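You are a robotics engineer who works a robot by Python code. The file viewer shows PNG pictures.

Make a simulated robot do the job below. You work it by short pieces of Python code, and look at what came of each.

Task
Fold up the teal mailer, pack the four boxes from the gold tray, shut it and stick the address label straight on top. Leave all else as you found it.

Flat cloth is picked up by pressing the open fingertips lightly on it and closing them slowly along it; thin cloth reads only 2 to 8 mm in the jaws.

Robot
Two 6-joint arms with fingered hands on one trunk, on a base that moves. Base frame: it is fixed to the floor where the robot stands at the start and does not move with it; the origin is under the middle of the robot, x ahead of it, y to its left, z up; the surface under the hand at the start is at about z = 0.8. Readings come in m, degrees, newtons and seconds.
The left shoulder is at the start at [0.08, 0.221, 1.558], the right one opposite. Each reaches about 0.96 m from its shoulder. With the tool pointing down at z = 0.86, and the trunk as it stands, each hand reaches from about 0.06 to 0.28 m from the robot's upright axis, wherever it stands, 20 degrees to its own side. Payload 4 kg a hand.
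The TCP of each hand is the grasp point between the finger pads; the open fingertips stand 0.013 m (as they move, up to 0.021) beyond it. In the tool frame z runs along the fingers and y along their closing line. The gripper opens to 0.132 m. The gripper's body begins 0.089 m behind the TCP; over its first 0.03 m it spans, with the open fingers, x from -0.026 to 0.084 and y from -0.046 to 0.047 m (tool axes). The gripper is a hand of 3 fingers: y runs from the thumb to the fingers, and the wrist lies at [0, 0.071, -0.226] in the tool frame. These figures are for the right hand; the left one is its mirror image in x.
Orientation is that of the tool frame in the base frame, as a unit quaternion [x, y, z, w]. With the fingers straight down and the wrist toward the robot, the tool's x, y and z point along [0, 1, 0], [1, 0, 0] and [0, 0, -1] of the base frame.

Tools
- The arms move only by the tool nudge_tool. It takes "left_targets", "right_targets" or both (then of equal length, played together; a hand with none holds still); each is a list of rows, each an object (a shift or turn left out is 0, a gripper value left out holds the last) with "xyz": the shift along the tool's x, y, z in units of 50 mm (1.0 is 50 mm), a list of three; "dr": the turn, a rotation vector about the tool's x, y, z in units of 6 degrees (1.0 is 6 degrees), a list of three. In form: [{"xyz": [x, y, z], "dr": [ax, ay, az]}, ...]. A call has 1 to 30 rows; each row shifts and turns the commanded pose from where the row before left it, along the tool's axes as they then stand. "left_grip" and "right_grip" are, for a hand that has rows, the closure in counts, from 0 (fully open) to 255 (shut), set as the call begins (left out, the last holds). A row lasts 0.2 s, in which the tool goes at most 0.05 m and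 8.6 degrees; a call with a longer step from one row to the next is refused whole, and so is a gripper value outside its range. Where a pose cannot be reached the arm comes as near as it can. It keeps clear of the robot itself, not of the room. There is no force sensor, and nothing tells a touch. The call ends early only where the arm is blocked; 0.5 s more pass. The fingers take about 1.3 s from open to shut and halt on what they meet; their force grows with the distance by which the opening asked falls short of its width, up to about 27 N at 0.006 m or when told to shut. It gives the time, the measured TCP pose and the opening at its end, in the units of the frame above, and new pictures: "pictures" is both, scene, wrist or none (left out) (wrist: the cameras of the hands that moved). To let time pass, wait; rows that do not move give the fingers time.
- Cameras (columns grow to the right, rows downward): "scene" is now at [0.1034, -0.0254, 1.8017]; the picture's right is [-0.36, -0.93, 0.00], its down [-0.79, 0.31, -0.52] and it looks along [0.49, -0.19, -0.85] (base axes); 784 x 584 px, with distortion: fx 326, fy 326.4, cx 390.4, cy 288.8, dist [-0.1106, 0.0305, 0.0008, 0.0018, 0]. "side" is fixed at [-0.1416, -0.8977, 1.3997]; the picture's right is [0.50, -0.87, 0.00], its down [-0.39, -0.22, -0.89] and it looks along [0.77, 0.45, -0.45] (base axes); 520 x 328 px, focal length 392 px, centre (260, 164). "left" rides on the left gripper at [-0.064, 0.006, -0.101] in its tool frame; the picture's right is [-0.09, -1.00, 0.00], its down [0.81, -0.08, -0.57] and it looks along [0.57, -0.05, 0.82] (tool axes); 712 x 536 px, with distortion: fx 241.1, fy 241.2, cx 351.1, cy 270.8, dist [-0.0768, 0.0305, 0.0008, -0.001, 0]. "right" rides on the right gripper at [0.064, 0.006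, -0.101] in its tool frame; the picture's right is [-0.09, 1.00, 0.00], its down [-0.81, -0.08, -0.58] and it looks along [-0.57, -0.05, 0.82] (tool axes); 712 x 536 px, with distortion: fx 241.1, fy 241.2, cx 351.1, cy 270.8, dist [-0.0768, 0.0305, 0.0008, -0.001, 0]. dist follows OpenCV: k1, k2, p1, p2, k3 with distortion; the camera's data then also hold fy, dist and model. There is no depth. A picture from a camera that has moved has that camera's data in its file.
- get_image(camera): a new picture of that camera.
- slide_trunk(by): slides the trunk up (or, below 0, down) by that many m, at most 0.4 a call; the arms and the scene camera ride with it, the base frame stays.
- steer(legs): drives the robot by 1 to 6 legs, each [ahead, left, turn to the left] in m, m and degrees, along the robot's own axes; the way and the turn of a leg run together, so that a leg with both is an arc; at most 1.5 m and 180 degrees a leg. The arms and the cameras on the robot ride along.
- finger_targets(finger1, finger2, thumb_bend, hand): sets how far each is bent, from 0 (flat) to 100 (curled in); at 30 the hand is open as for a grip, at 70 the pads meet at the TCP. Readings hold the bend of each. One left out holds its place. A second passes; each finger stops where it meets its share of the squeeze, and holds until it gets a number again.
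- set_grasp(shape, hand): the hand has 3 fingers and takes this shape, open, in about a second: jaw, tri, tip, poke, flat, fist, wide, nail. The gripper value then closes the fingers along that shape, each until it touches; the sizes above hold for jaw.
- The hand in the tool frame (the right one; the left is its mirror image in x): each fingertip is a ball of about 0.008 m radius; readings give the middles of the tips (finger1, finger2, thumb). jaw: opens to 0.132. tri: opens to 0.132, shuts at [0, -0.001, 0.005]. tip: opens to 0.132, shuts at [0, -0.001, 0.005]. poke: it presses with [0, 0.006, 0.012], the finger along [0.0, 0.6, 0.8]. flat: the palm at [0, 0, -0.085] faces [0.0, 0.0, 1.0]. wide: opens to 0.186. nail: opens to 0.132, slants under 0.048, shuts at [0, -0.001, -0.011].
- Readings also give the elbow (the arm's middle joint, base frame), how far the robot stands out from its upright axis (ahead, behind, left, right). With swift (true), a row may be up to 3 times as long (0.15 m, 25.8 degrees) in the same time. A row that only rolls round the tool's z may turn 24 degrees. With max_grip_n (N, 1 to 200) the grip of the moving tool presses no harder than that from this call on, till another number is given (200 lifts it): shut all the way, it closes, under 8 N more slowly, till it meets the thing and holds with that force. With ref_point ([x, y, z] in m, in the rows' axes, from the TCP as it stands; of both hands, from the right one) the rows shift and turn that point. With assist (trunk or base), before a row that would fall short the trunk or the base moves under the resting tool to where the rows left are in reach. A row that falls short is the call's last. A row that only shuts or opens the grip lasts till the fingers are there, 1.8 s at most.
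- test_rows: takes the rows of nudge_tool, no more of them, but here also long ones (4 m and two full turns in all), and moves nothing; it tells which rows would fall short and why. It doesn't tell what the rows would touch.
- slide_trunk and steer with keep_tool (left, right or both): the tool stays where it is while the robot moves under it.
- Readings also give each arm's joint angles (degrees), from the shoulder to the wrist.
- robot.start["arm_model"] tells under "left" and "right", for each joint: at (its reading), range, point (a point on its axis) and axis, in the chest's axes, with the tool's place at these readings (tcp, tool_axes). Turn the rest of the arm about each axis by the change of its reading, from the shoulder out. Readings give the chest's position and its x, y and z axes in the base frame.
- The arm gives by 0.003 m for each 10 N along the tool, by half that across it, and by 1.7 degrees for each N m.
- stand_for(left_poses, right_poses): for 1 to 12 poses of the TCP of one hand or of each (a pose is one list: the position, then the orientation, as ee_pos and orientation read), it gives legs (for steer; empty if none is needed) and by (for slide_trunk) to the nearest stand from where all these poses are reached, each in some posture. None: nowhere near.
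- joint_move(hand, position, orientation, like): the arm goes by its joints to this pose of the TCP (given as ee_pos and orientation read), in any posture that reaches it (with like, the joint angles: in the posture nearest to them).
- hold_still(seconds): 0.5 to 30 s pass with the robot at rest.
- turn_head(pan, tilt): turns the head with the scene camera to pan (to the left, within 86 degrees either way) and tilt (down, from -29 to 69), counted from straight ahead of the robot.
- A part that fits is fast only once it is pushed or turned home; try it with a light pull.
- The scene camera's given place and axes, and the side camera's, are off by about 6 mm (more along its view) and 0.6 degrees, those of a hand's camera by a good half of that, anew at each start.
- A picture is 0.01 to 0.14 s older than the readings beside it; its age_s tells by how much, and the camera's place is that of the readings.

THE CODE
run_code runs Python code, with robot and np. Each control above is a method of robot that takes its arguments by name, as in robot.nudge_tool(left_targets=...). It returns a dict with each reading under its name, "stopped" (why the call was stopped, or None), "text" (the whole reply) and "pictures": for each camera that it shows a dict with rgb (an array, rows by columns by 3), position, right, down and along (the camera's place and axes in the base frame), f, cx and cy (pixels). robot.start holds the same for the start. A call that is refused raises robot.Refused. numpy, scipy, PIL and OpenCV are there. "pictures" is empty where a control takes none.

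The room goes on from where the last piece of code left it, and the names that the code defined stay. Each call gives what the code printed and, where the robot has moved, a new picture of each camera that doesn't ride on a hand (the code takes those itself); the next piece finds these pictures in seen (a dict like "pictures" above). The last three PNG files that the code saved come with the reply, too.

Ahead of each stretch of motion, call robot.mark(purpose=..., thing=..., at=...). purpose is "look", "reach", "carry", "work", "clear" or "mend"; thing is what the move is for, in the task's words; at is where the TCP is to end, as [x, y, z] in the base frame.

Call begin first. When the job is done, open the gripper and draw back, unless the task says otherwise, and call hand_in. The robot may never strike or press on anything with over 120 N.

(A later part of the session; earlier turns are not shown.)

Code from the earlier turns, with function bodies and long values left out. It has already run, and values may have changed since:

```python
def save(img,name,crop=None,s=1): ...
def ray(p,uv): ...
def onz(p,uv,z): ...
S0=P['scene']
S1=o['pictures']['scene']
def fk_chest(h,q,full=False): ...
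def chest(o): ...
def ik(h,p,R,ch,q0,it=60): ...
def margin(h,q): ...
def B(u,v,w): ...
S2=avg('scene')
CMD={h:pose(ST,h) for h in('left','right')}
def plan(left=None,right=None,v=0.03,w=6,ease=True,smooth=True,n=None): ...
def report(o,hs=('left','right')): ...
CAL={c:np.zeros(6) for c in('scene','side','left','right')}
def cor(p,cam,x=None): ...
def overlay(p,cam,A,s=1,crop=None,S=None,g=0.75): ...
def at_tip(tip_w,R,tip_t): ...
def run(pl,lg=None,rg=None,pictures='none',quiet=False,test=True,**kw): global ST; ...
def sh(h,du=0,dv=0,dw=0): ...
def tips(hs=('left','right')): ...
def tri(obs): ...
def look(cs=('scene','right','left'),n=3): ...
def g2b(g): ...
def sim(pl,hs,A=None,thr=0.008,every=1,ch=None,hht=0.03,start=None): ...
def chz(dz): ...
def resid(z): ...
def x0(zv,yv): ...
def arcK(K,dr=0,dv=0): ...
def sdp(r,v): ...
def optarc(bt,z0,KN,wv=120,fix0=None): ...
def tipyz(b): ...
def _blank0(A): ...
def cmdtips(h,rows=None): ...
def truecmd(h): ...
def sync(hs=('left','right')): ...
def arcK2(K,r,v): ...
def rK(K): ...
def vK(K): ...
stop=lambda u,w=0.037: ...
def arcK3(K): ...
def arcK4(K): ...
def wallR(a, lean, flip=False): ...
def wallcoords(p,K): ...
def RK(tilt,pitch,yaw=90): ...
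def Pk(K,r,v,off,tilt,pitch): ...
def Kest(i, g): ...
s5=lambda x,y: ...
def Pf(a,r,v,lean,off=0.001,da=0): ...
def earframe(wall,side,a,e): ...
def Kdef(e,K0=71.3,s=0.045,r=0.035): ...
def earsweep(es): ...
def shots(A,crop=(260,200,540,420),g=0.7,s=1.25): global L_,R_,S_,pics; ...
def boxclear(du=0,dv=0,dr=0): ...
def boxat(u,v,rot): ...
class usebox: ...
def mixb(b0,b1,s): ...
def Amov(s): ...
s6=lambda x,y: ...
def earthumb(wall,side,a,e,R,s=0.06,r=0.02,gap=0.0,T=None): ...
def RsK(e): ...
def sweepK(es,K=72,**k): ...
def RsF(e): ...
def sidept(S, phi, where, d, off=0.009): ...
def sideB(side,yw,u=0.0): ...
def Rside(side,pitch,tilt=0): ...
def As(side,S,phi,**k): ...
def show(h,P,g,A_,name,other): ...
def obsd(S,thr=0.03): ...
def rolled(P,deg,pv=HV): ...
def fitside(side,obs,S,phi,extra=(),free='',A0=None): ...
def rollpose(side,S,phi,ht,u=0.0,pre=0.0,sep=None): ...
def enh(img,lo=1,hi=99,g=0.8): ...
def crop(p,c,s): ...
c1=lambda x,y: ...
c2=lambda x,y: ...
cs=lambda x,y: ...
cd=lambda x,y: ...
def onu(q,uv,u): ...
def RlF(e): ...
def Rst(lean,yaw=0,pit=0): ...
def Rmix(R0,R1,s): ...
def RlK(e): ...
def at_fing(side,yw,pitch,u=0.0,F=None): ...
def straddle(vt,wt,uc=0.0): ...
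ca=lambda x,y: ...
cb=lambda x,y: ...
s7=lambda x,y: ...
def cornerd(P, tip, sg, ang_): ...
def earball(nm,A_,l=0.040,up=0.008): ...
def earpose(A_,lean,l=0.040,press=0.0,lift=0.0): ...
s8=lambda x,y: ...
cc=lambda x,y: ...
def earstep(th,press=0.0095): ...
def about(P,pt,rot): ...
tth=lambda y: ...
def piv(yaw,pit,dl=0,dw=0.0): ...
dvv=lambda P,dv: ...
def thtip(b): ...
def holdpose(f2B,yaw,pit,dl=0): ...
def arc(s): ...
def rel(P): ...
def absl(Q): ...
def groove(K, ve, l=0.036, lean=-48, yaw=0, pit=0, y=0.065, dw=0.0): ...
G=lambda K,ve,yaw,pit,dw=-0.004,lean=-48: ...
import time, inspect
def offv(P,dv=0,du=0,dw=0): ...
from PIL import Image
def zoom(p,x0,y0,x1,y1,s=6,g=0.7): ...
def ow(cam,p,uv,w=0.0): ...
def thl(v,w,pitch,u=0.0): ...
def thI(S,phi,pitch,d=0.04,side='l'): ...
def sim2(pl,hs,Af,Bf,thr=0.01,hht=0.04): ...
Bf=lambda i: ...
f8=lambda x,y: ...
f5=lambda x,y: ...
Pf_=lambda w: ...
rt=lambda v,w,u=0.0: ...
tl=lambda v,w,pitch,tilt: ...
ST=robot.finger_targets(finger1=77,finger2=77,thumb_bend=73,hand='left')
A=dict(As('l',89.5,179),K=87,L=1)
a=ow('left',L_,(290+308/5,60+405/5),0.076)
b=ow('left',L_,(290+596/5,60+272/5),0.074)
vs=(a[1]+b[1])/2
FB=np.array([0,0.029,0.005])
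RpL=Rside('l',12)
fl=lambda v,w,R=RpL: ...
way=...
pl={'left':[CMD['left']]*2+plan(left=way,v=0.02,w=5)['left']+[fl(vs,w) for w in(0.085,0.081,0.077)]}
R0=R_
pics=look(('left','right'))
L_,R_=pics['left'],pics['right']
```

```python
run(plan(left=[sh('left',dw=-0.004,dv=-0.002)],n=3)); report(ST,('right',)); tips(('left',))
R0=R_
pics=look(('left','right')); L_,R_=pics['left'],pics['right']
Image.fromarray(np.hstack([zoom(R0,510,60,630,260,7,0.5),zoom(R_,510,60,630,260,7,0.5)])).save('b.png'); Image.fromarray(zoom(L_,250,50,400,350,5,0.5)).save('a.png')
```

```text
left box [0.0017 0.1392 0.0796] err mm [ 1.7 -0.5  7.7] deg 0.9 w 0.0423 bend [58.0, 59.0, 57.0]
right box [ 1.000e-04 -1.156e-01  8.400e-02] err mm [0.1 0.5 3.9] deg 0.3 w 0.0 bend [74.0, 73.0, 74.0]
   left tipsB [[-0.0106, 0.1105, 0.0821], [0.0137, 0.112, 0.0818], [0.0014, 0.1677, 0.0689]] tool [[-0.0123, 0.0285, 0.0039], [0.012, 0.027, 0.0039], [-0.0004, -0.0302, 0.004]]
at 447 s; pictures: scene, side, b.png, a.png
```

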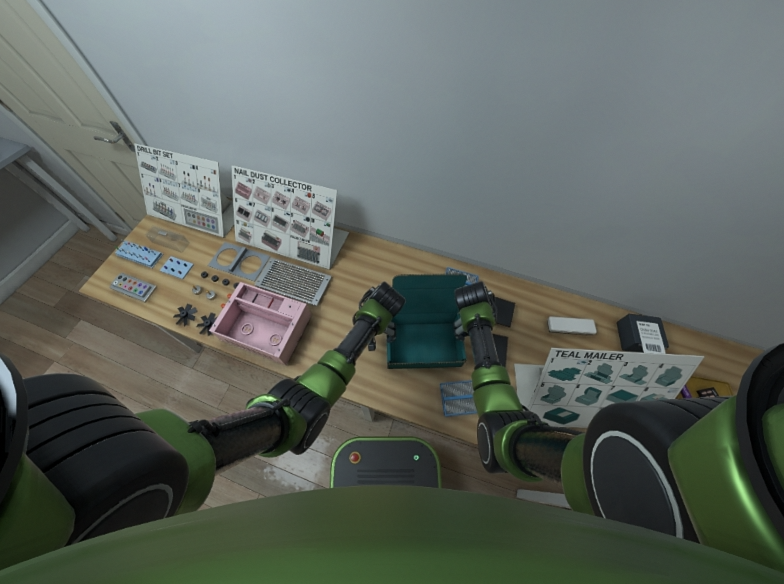

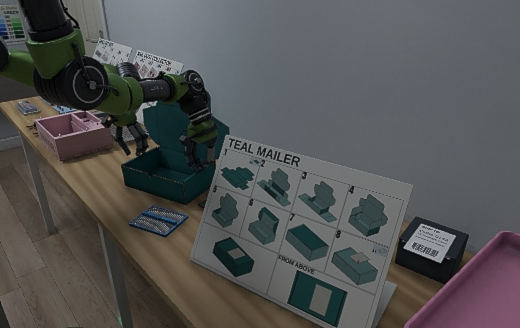

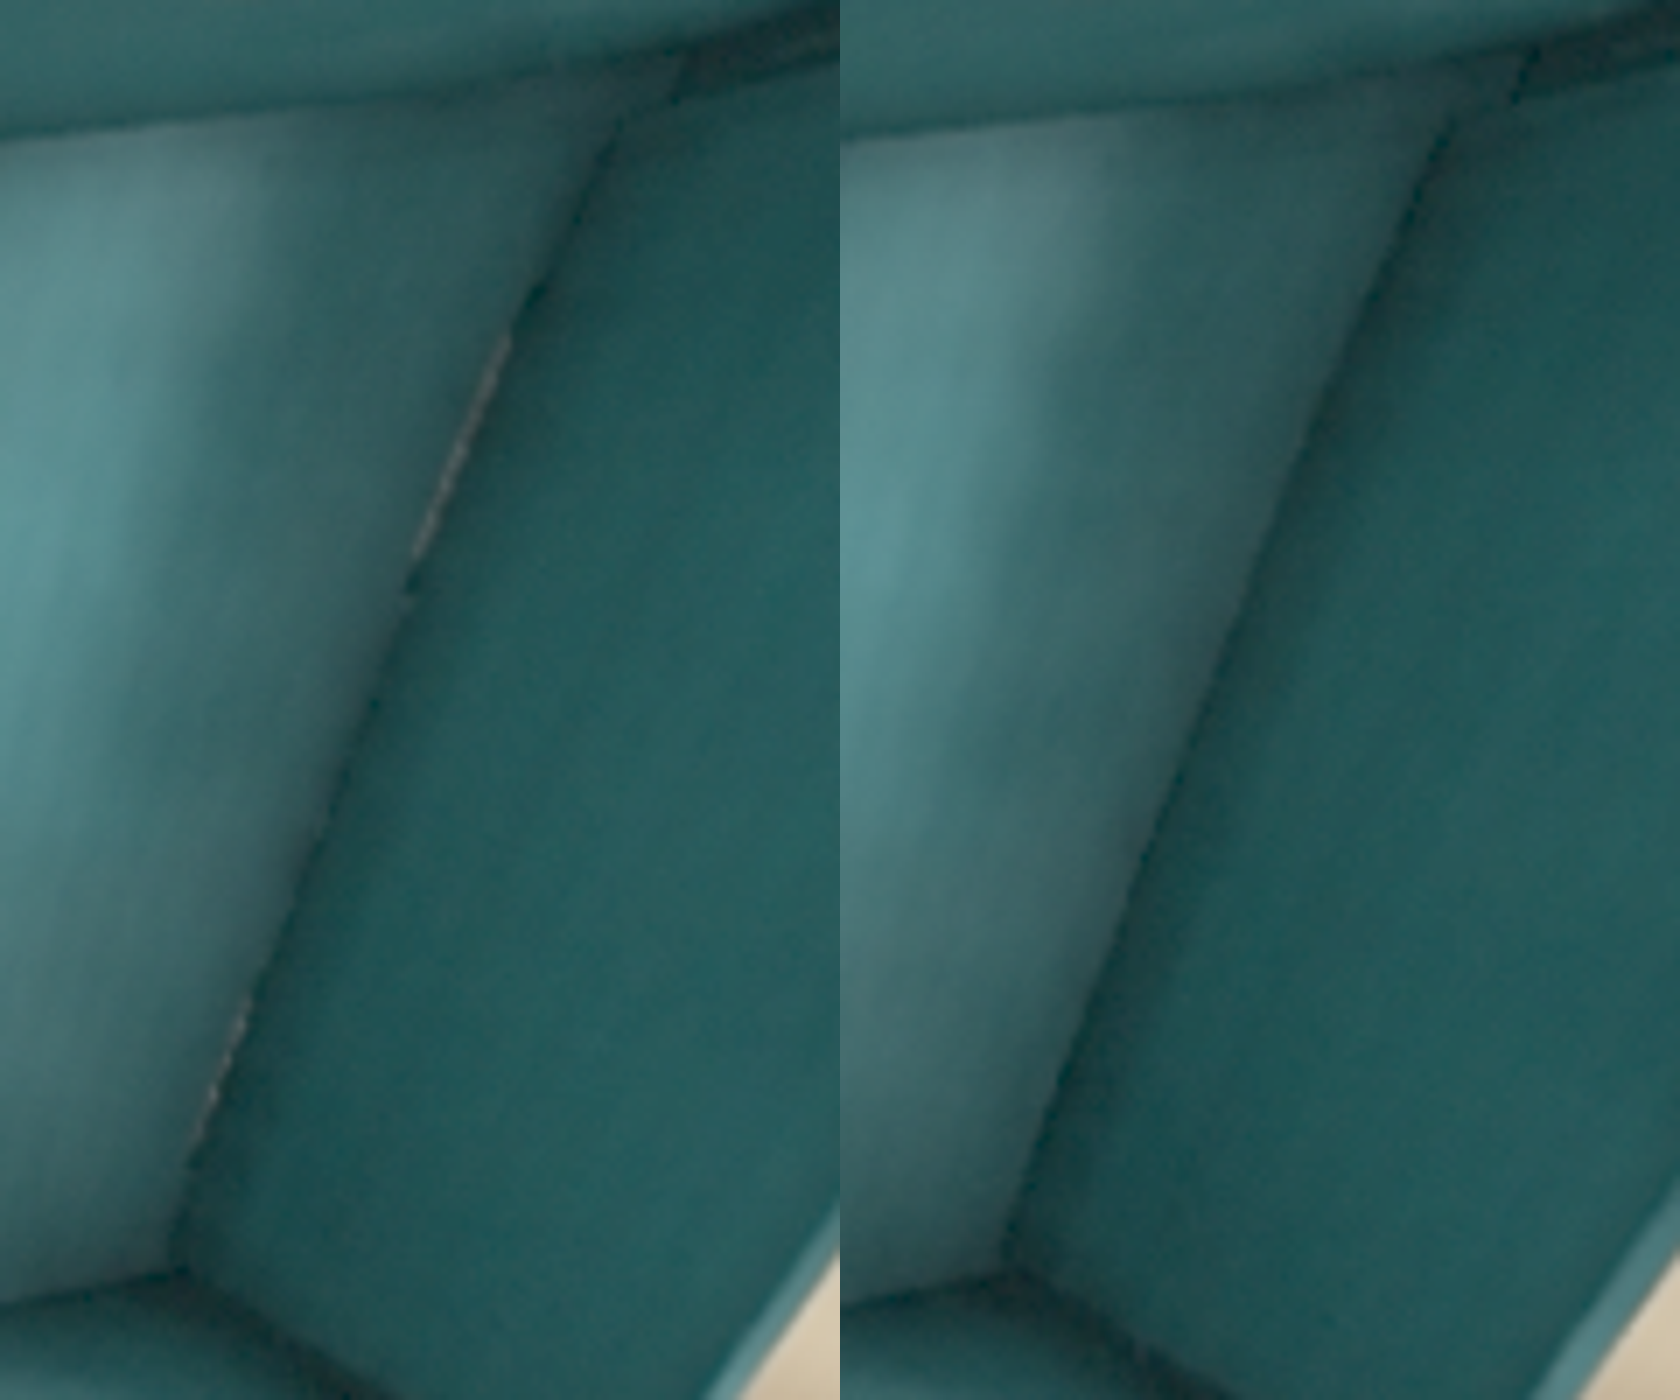

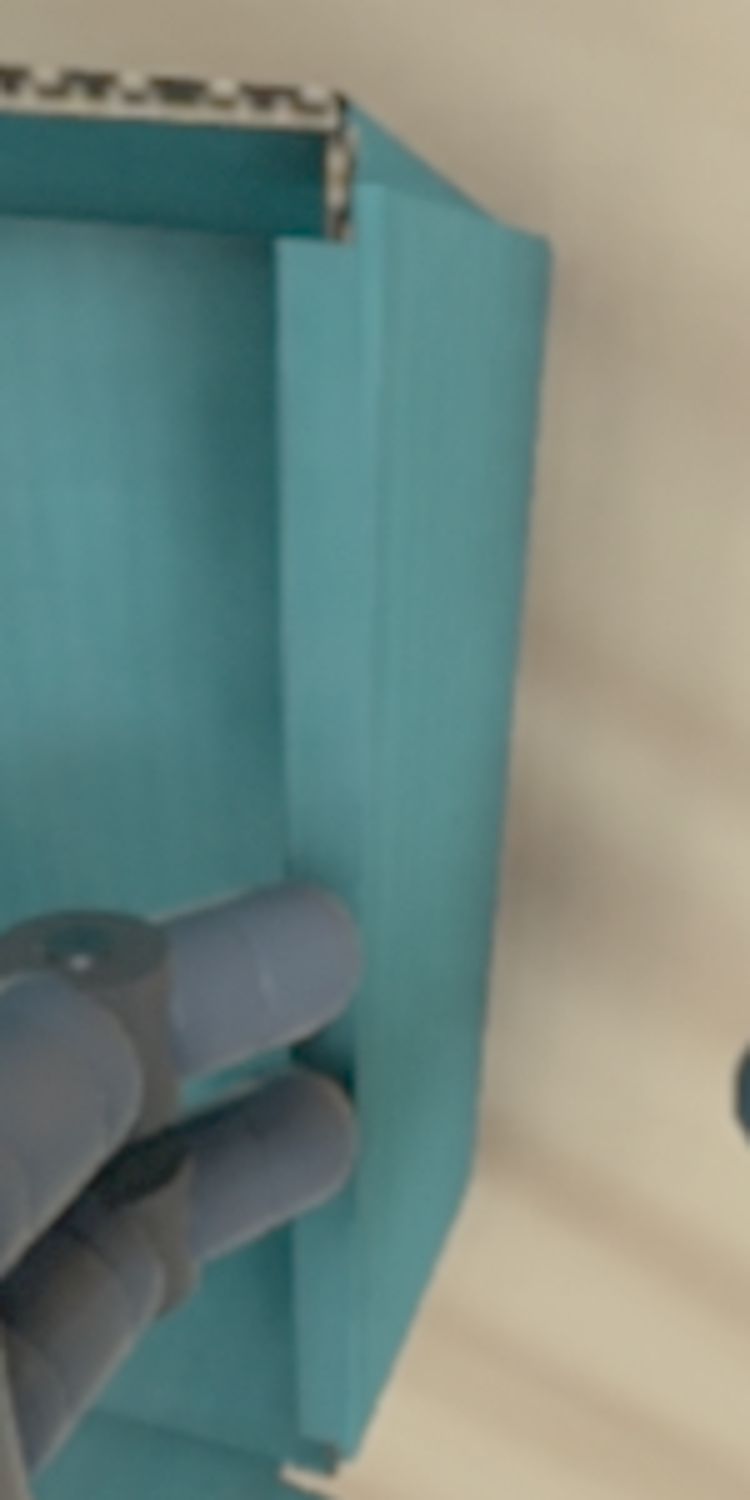

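```python
print(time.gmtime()[3:6])
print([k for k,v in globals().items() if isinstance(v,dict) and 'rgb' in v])
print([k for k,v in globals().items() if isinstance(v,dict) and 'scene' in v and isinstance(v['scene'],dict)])
p0=robot.start['pictures']['scene']
Image.fromarray(zoom(p0,0,0,784,584,2,0.7)).save('a.png')
am=robot.start['arm_model']['right']; print(am)
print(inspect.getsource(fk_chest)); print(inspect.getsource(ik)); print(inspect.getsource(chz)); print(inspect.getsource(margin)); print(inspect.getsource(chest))
```

```text
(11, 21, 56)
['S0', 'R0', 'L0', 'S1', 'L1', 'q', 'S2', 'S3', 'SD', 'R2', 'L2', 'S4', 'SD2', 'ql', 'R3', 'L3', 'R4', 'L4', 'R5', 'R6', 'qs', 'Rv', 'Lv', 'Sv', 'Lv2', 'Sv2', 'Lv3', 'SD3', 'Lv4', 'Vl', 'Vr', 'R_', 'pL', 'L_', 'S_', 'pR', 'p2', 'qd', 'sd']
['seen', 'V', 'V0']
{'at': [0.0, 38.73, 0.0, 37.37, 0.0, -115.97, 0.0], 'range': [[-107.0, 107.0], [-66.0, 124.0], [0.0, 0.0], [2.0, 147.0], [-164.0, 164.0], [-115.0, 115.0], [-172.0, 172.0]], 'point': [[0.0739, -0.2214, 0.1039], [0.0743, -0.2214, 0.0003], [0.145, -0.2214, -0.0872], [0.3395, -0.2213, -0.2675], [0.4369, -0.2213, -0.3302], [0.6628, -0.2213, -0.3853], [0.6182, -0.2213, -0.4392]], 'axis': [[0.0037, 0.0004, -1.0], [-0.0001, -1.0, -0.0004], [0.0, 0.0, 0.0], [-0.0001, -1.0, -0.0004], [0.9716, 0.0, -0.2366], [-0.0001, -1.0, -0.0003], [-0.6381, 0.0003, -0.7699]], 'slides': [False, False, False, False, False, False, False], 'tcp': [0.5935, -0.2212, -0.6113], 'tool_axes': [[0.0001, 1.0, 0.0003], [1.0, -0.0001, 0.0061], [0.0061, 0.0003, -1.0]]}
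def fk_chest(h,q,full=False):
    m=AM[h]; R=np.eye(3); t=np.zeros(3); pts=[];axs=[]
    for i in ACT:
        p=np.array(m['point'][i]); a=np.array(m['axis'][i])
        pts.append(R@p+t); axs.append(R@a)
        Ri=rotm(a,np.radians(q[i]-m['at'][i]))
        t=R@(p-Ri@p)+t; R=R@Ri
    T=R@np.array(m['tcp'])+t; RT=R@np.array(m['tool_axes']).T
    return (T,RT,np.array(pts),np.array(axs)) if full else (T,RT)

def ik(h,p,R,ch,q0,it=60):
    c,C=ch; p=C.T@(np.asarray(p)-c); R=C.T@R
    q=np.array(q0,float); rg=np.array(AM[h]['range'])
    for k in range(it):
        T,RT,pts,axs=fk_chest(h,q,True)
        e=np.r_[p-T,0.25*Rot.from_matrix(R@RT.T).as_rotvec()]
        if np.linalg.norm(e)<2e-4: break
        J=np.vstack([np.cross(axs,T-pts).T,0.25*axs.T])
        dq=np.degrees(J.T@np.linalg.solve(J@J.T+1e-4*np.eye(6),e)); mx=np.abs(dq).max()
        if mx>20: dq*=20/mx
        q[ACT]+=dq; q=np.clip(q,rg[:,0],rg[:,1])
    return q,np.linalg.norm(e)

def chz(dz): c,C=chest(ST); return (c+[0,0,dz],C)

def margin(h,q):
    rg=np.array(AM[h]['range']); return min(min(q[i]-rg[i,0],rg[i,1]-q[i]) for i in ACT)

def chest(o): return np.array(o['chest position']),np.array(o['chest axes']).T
at 447 s; pictures: a.png
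```

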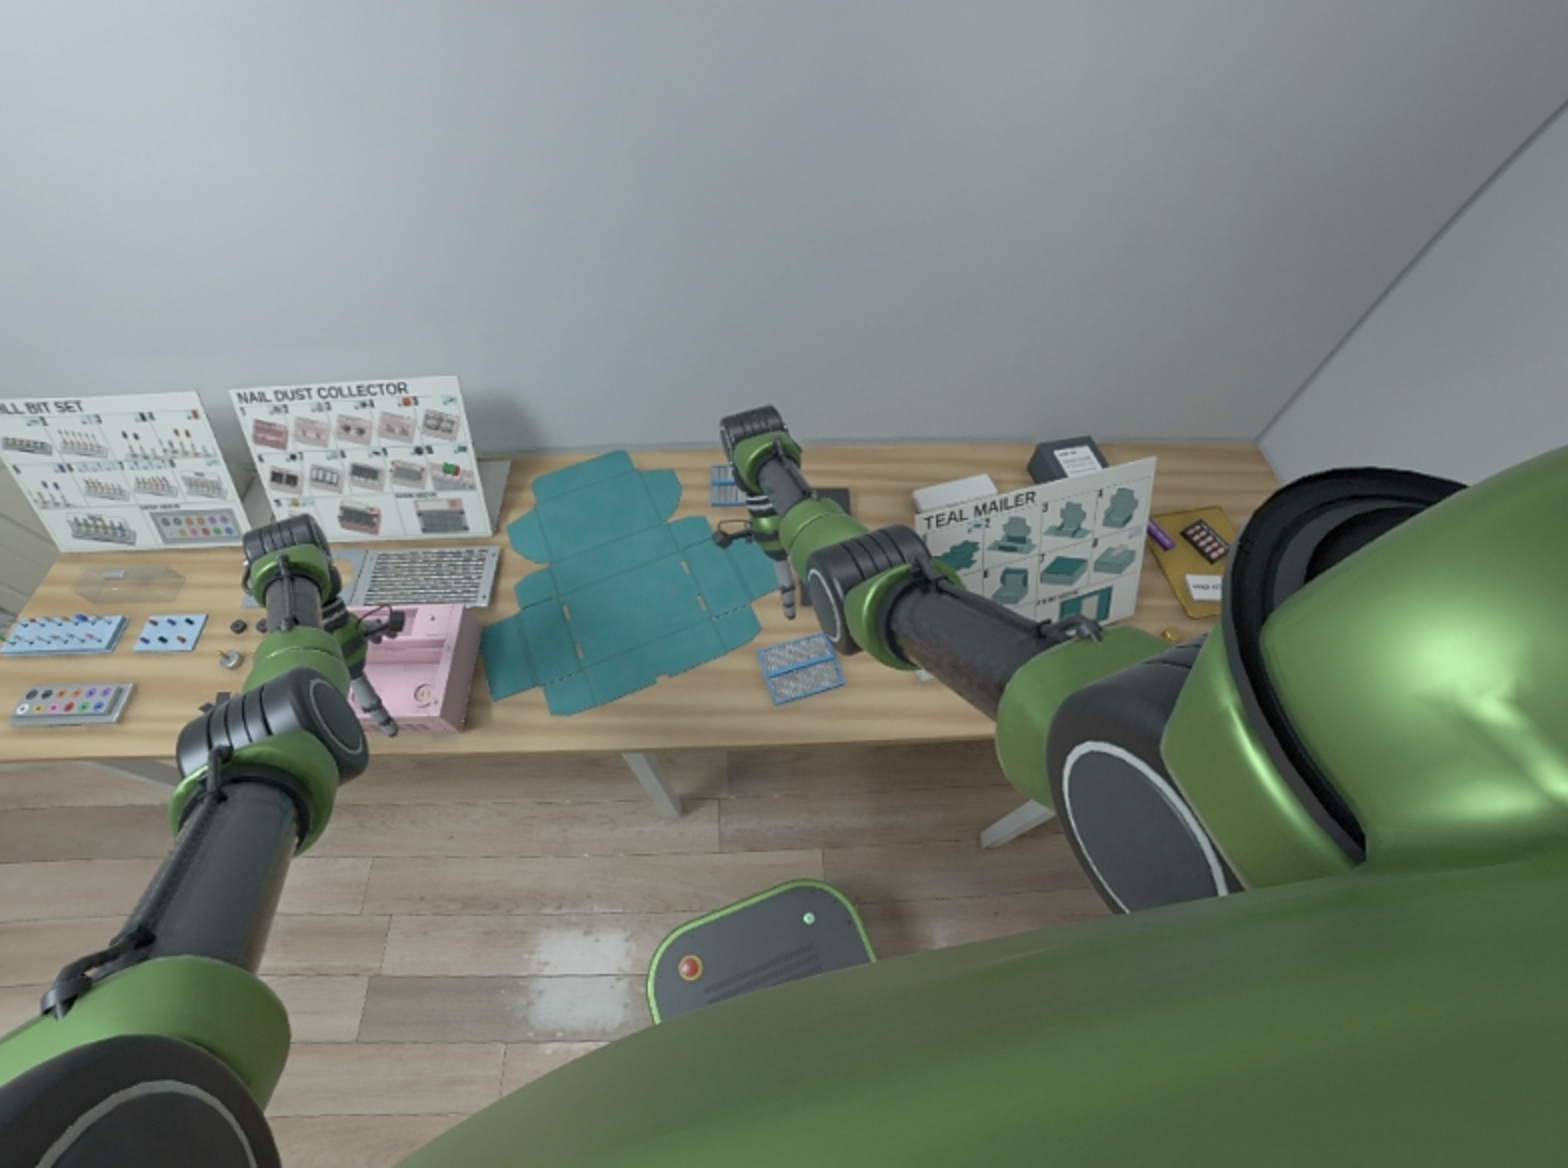

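```python
names=[k for k in ('S0','S1','S2','S3','S4','Sv','Sv2','qs','p2','qd','q') if globals()[k]['rgb'].shape[1]==784]
for k in names: p=globals()[k]; print(k,np.round(p['position'],2),np.round(p['along'],2))
ims=[zoom(globals()[k],0,0,784,584,1,0.7) for k in names[:6]]
while len(ims)<6: ims.append(np.zeros_like(ims[0]))
Image.fromarray(np.vstack([np.hstack(ims[i:i+2]) for i in (0,2,4)])).save('a.png')
Image.fromarray(zoom(look(('side',))['side'],0,0,520,328,3,0.55)).save('b.png')
```

```text
S0 [ 0.1  -0.03  1.8 ] [ 0.49 -0.19 -0.85]
S1 [ 0.06 -0.09  1.84] [ 0.21 -0.79 -0.57]
S2 [0.11 0.   1.8 ] [ 0.5  -0.   -0.87]
S3 [0.11 0.   1.8 ] [ 0.5  -0.   -0.87]
S4 [0.28 0.   1.8 ] [ 0.5   0.   -0.87]
Sv [0.28 0.   1.75] [ 0.5   0.   -0.87]
Sv2 [ 0.28 -0.    1.75] [ 0.5   0.   -0.87]
qs [ 0.27 -0.    1.8 ] [ 0.5  -0.01 -0.87]
at 447 s; pictures: a.png, b.png
```

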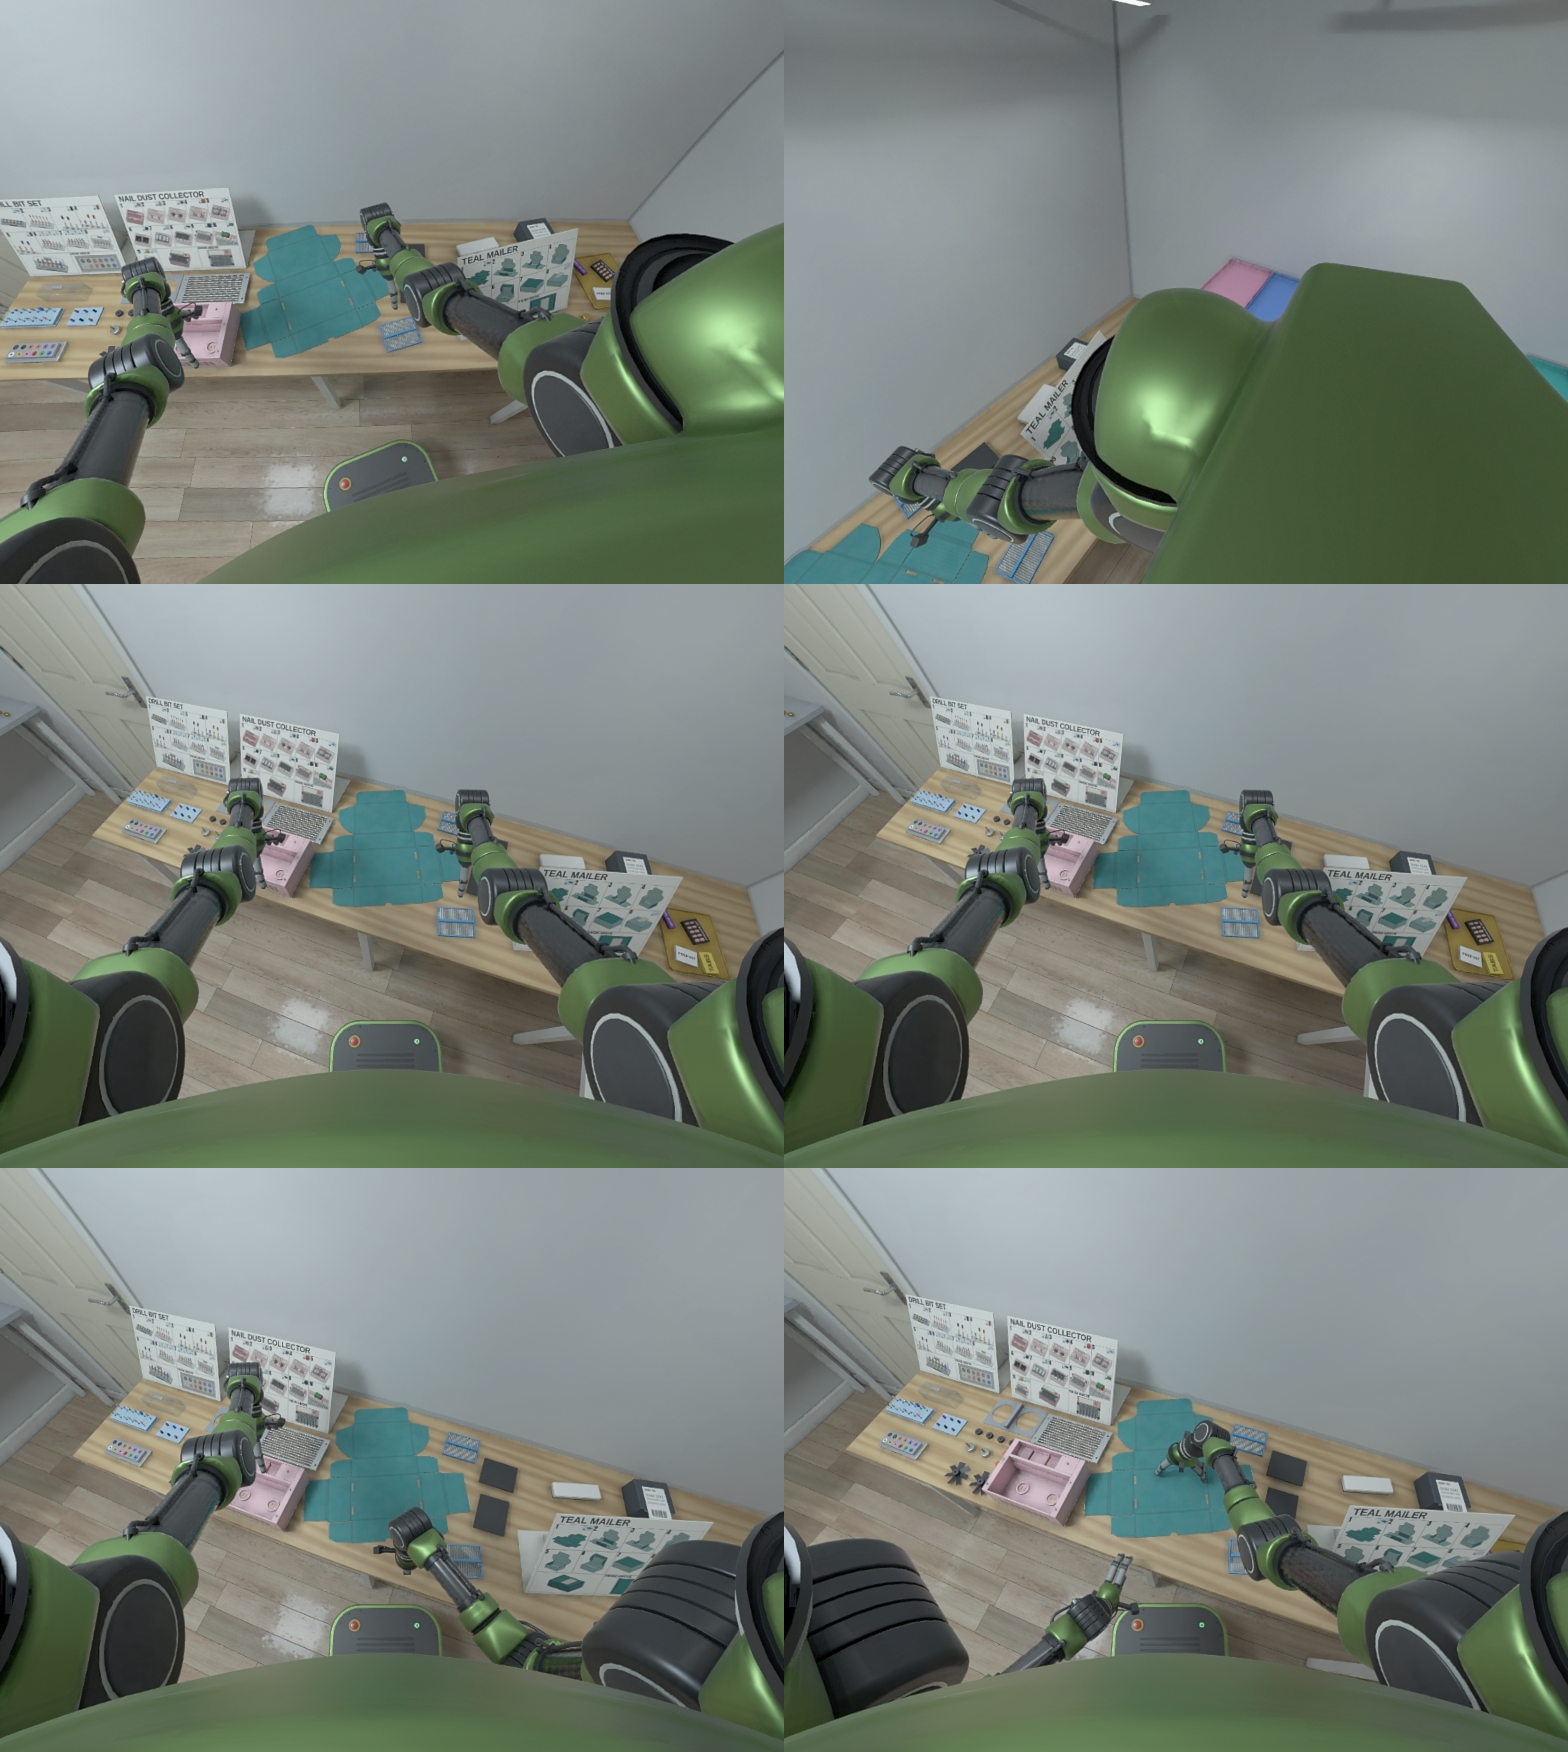

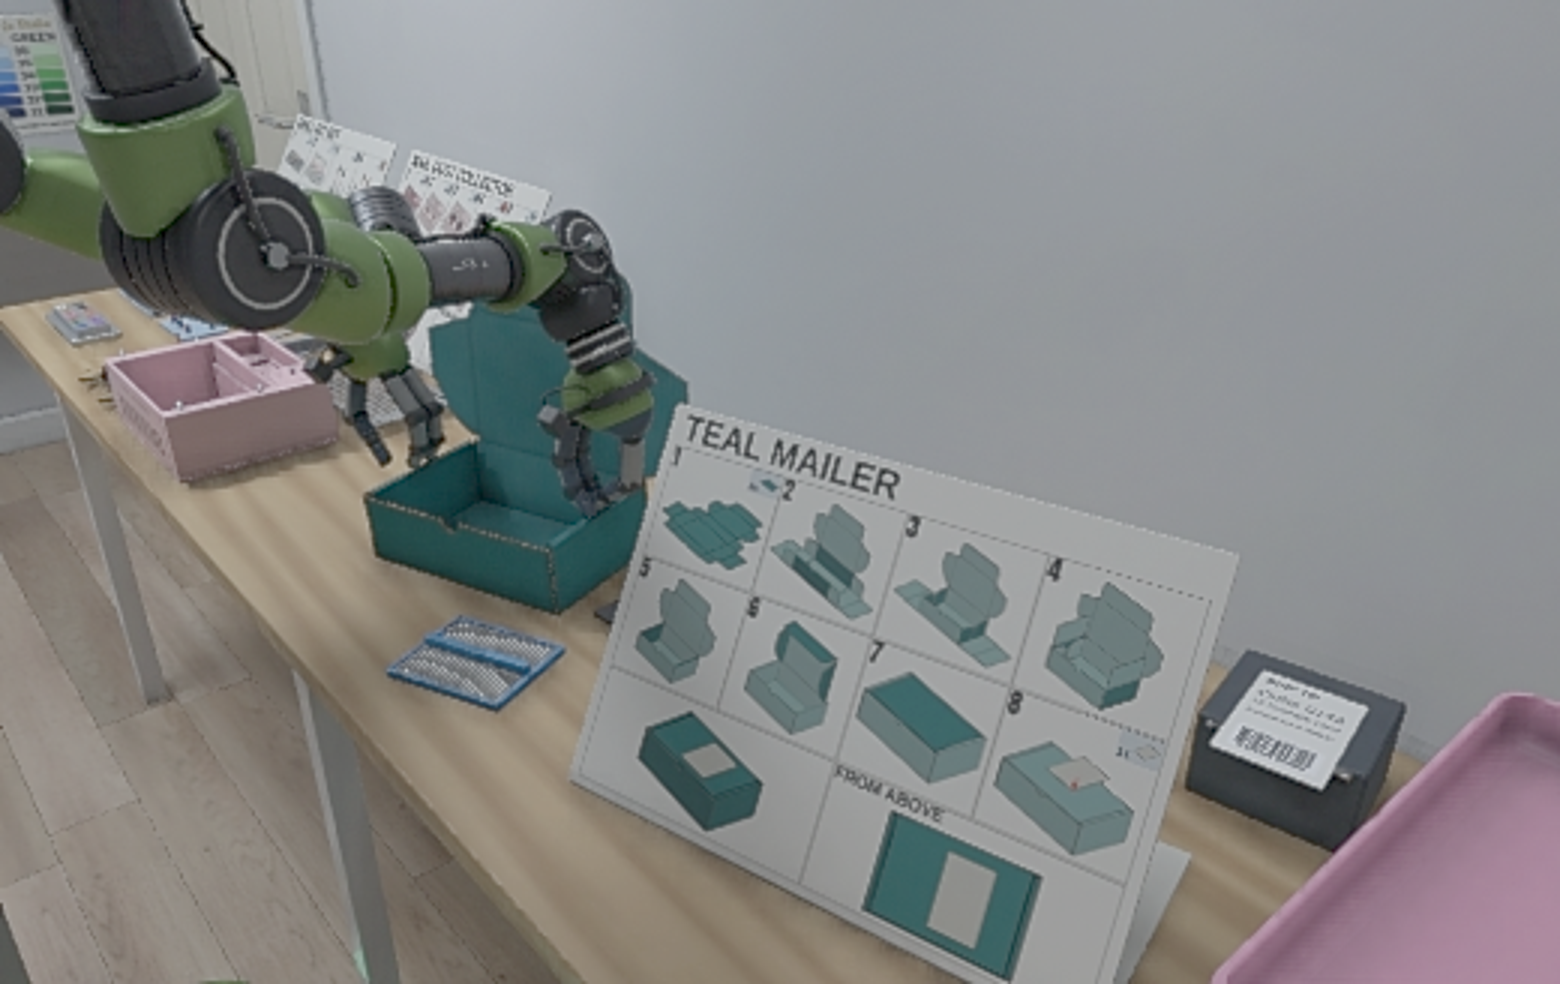

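```python
print(CAL)
sd=look(('side',))['side']
Image.fromarray(zoom(S1,330,220,560,380,7,0.7)).save('a.png')
Image.fromarray(zoom(S2,600,260,784,520,6,0.7)).save('b.png')
Image.fromarray(zoom(S0,540,220,660,350,10,0.7)).save('c.png')
qd_=cor(sd,'side') if 'side' in CAL else sd
for uv1,uv2 in [((448,257),(500,232)),((448,257),(405,325))]:
    print(tri([(cor(S1,'scene'),np.array(uv1,float)),(qd_,np.array(uv2,float))]))
print('leg foot',onz(cor(S2,'scene'),[(514,452),(514,460)],0.0), onz(cor(S0,'scene'),[(490,418),(492,424)],0.0))
print('base',onz(cor(S2,'scene'),[(331,470),(441,470),(386,436)],0.25))
```

```text
{'scene': array([ 0.00110217,  0.00249564, -0.00188905,  0.00194802, -0.01363839,
        0.00489693]), 'side': array([ 0.0021172 , -0.00167981, -0.00250006, -0.00711671, -0.00081733,
        0.00258907]), 'left': array([-0.0029447 , -0.0033565 , -0.00810679, -0.00324252,  0.00348514,
       -0.00368838]), 'right': array([ 0.0021281 , -0.00112391, -0.0065168 ,  0.00644247, -0.00763806,
        0.00720739])}
(array([ 0.08191437, -0.94294747,  1.31639054]), [np.float64(14.3), np.float64(90.6)])
(array([ 0.04850988, -0.91892161,  1.31128282]), [np.float64(25.4), np.float64(164.3)])
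leg foot [[ 0.17309212 -0.66008876  0.        ]
 [ 0.13524333 -0.65398274  0.        ]] [[ 0.17295745 -0.65660922  0.        ]
 [ 0.14163722 -0.65130026  0.        ]]
base [[ 0.09999989  0.23105257  0.25      ]
 [ 0.09964133 -0.23883418  0.25      ]
 [ 0.23993401 -0.00381811  0.25      ]]
at 447 s; pictures: a.png, b.png, c.png
```

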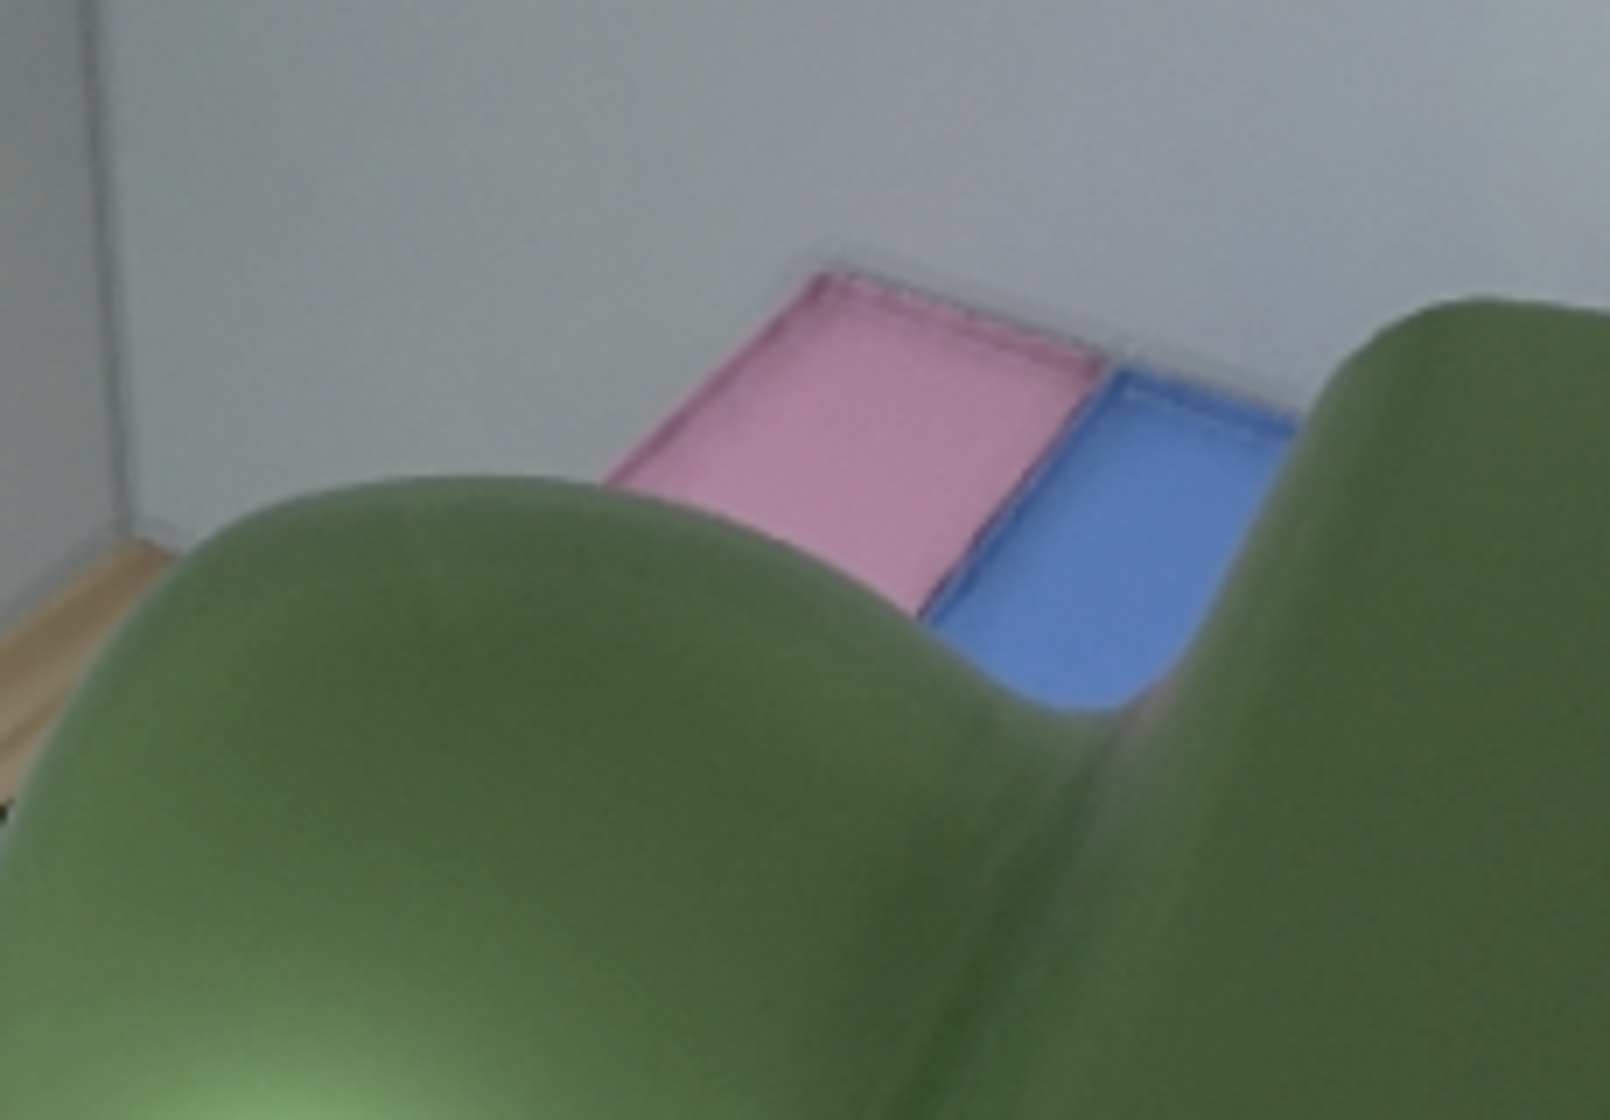

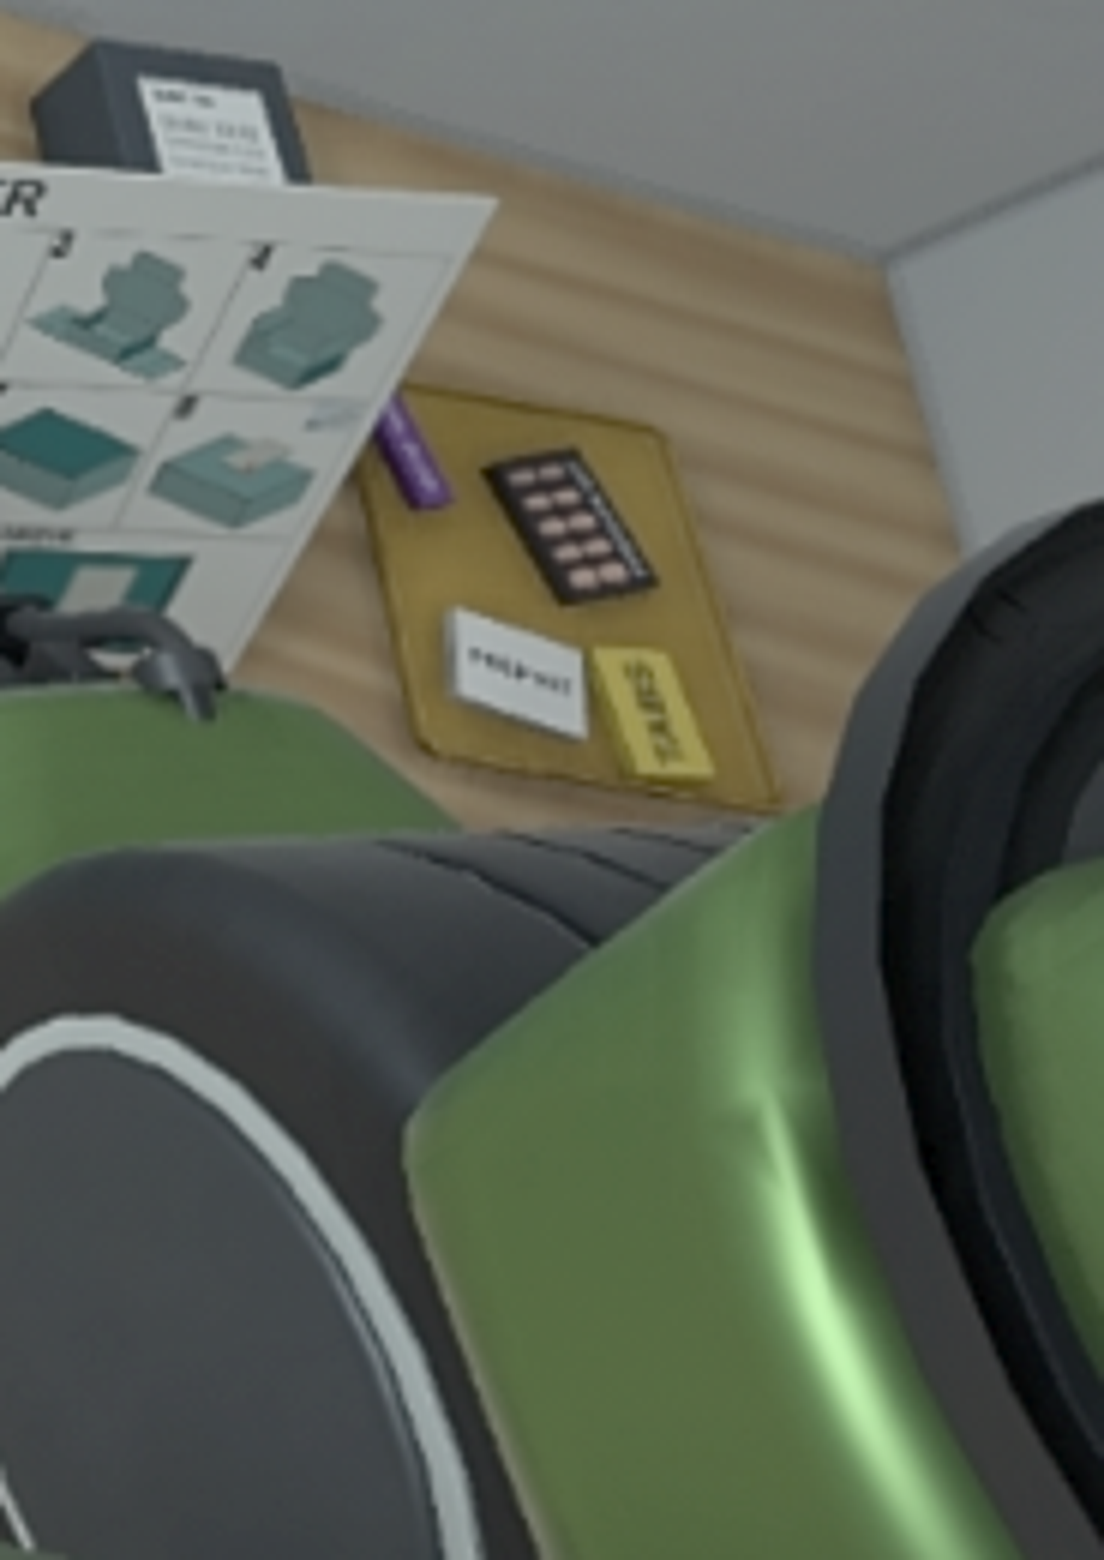

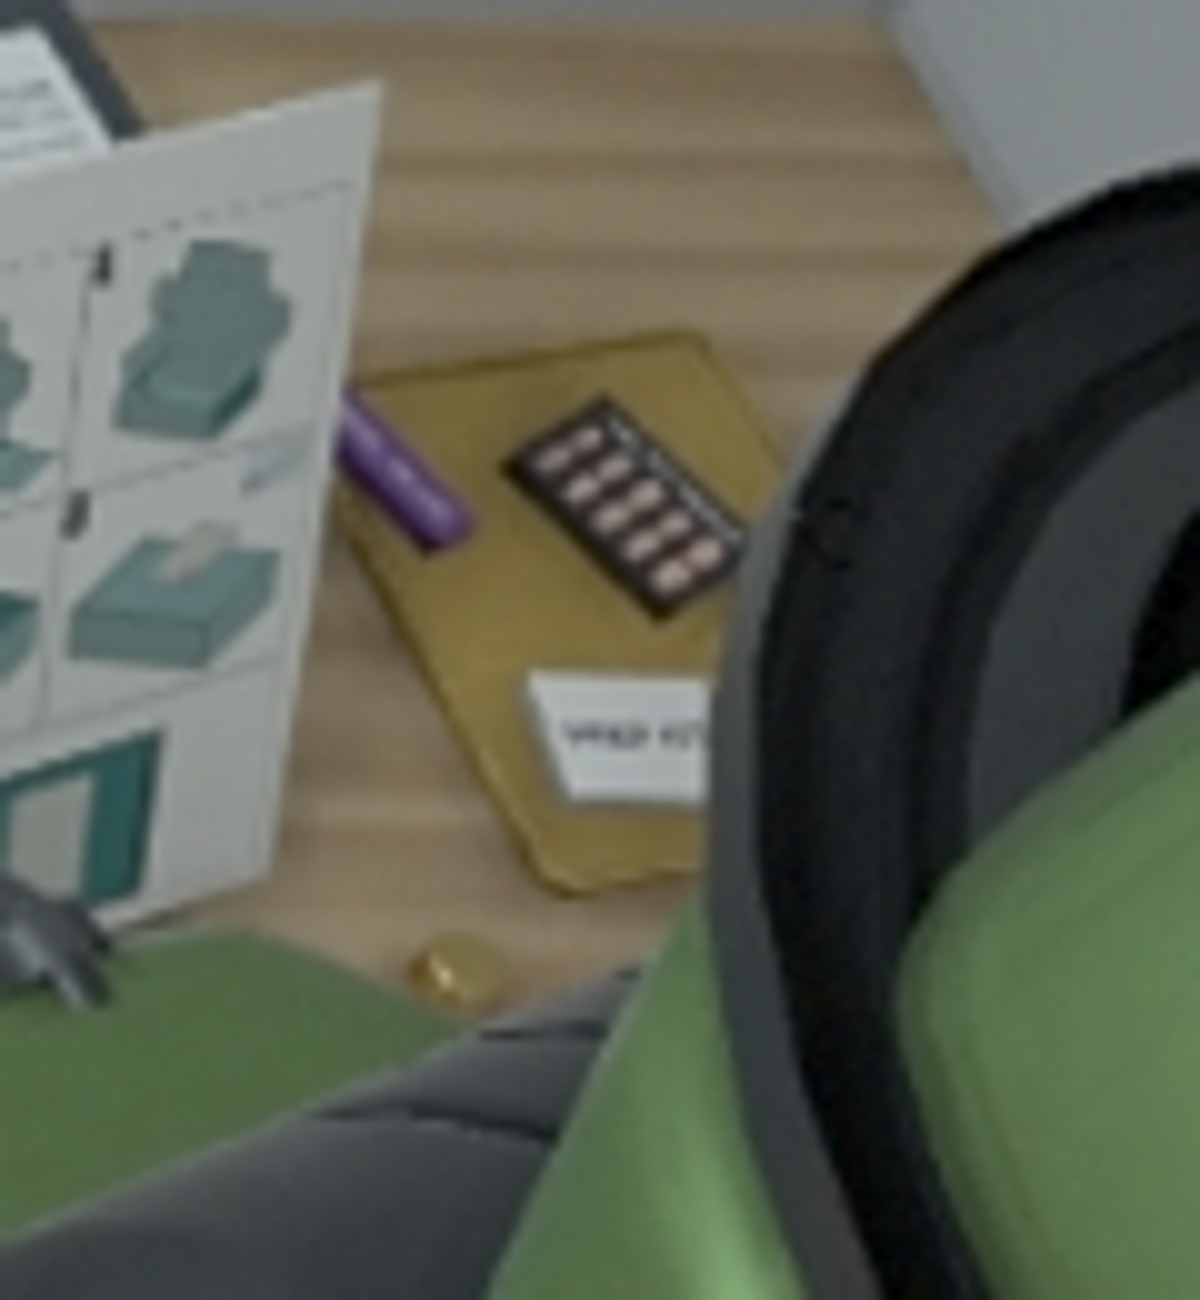

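```python
ZT=0.8017
q2=cor(S2,'scene'); q1=cor(S1,'scene'); q0=cor(S0,'scene')
f6=lambda x,y:(600+x/6-0.42,260+y/6-0.42)
cw=onz(q2,[f6(885,262),f6(958,555),f6(300,105)],ZT); print('corner, right wall, back wall',cw.round(3))
dw_=cw[1]-cw[0]; dw_/=np.linalg.norm(dw_); nw=np.array([dw_[1],-dw_[0],0]); print('dir',dw_.round(3))
f7=lambda x,y:(330+x/7-0.43,220+y/7-0.43)
print('corner S1',onz(q1,[f7(135,540)],ZT).round(3))
pts=[]
for uv in [f7(822,270),f7(1112,362),f7(1300,425)]:
    t,v=ray(q1,[uv]); X=t+v[0]*(((cw[0]-t)@nw)/(v[0]@nw)); pts.append(X); print('on wall',X.round(3))
zt=np.mean([p[2] for p in pts])
for z in (zt,zt+0.03,zt+0.06):
    print(round(z,3),'S1 left edge',onz(q1,[f7(822,270),f7(605,485),f7(920,612)],z)[:,:2].round(3).tolist(),'side',onz(qd_,[(500,232),(405,325),(520,234)],z)[:,:2].round(3).tolist())
print('tray',onz(q2,[f6(405,385),f6(665,432),f6(780,805),f6(420,752)],ZT+0.012)[:,:2].round(3).tolist())
ITEMS={'purple':[(378,405),(400,392),(455,497),(422,508)],'black':[(492,465),(578,447),(660,585),(570,603)],'white':[(455,607),(583,650),(588,738),(455,692)],'yellow':[(594,648),(672,650),(714,778),(636,774)]}
for k,P in ITEMS.items():
    X=onz(q2,[f6(*p) for p in P],ZT+0.025)[:,:2]; print(k,X.round(3).tolist(),'sides',np.linalg.norm(X-np.roll(X,1,0),axis=1).round(3))
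print('gold knob',onz(q0,[(540+455/10,220+975/10)],ZT+0.01).round(3))
print('white thing S2',onz(q2,[(585,478),(580,515)],0.8).round(3),onz(q2,[(585,478),(580,515)],1.2).round(3))
```

```text
corner, right wall, back wall [[ 0.618 -1.39   0.802]
 [ 0.424 -1.319  0.802]
 [ 0.732 -1.027  0.802]]
dir [-0.938  0.348  0.   ]
corner S1 [[ 0.608 -1.378  0.802]]
on wall [ 0.115 -1.204  1.211]
on wall [-0.043 -1.145  1.215]
on wall [-0.137 -1.11   1.215]
1.214 S1 left edge [[0.114, -1.2], [0.191, -0.965], [0.038, -0.907]] side [[0.18, -0.938], [0.046, -0.892], [0.185, -0.952]]
1.244 S1 left edge [[0.112, -1.146], [0.184, -0.922], [0.039, -0.867]] side [[0.129, -0.932], [0.016, -0.893], [0.133, -0.944]]
1.274 S1 left edge [[0.109, -1.092], [0.178, -0.88], [0.04, -0.828]] side [[0.078, -0.926], [-0.014, -0.895], [0.081, -0.936]]
tray [[0.529, -1.001], [0.498, -1.159], [0.282, -1.113], [0.315, -0.916]]
purple [[0.511, -0.964], [0.519, -0.982], [0.454, -0.988], [0.448, -0.965]] sides [0.063 0.02  0.065 0.025]
black [[0.473, -1.021], [0.484, -1.082], [0.4, -1.092], [0.391, -1.031]] sides [0.083 0.062 0.084 0.062]
white [[0.391, -0.959], [0.365, -1.026], [0.317, -1.006], [0.344, -0.938]] sides [0.051 0.072 0.052 0.072]
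yellow [[0.366, -1.033], [0.364, -1.08], [0.294, -1.068], [0.297, -1.024]] sides [0.069 0.047 0.07  0.044]
gold knob [[ 0.302 -0.863  0.812]]
white thing S2 [[ 0.066 -0.561  0.8  ]
 [-0.023 -0.524  0.8  ]] [[ 0.081 -0.337  1.2  ]
 [ 0.028 -0.315  1.2  ]]
at 447 s; pictures: none, as the robot has not moved
```

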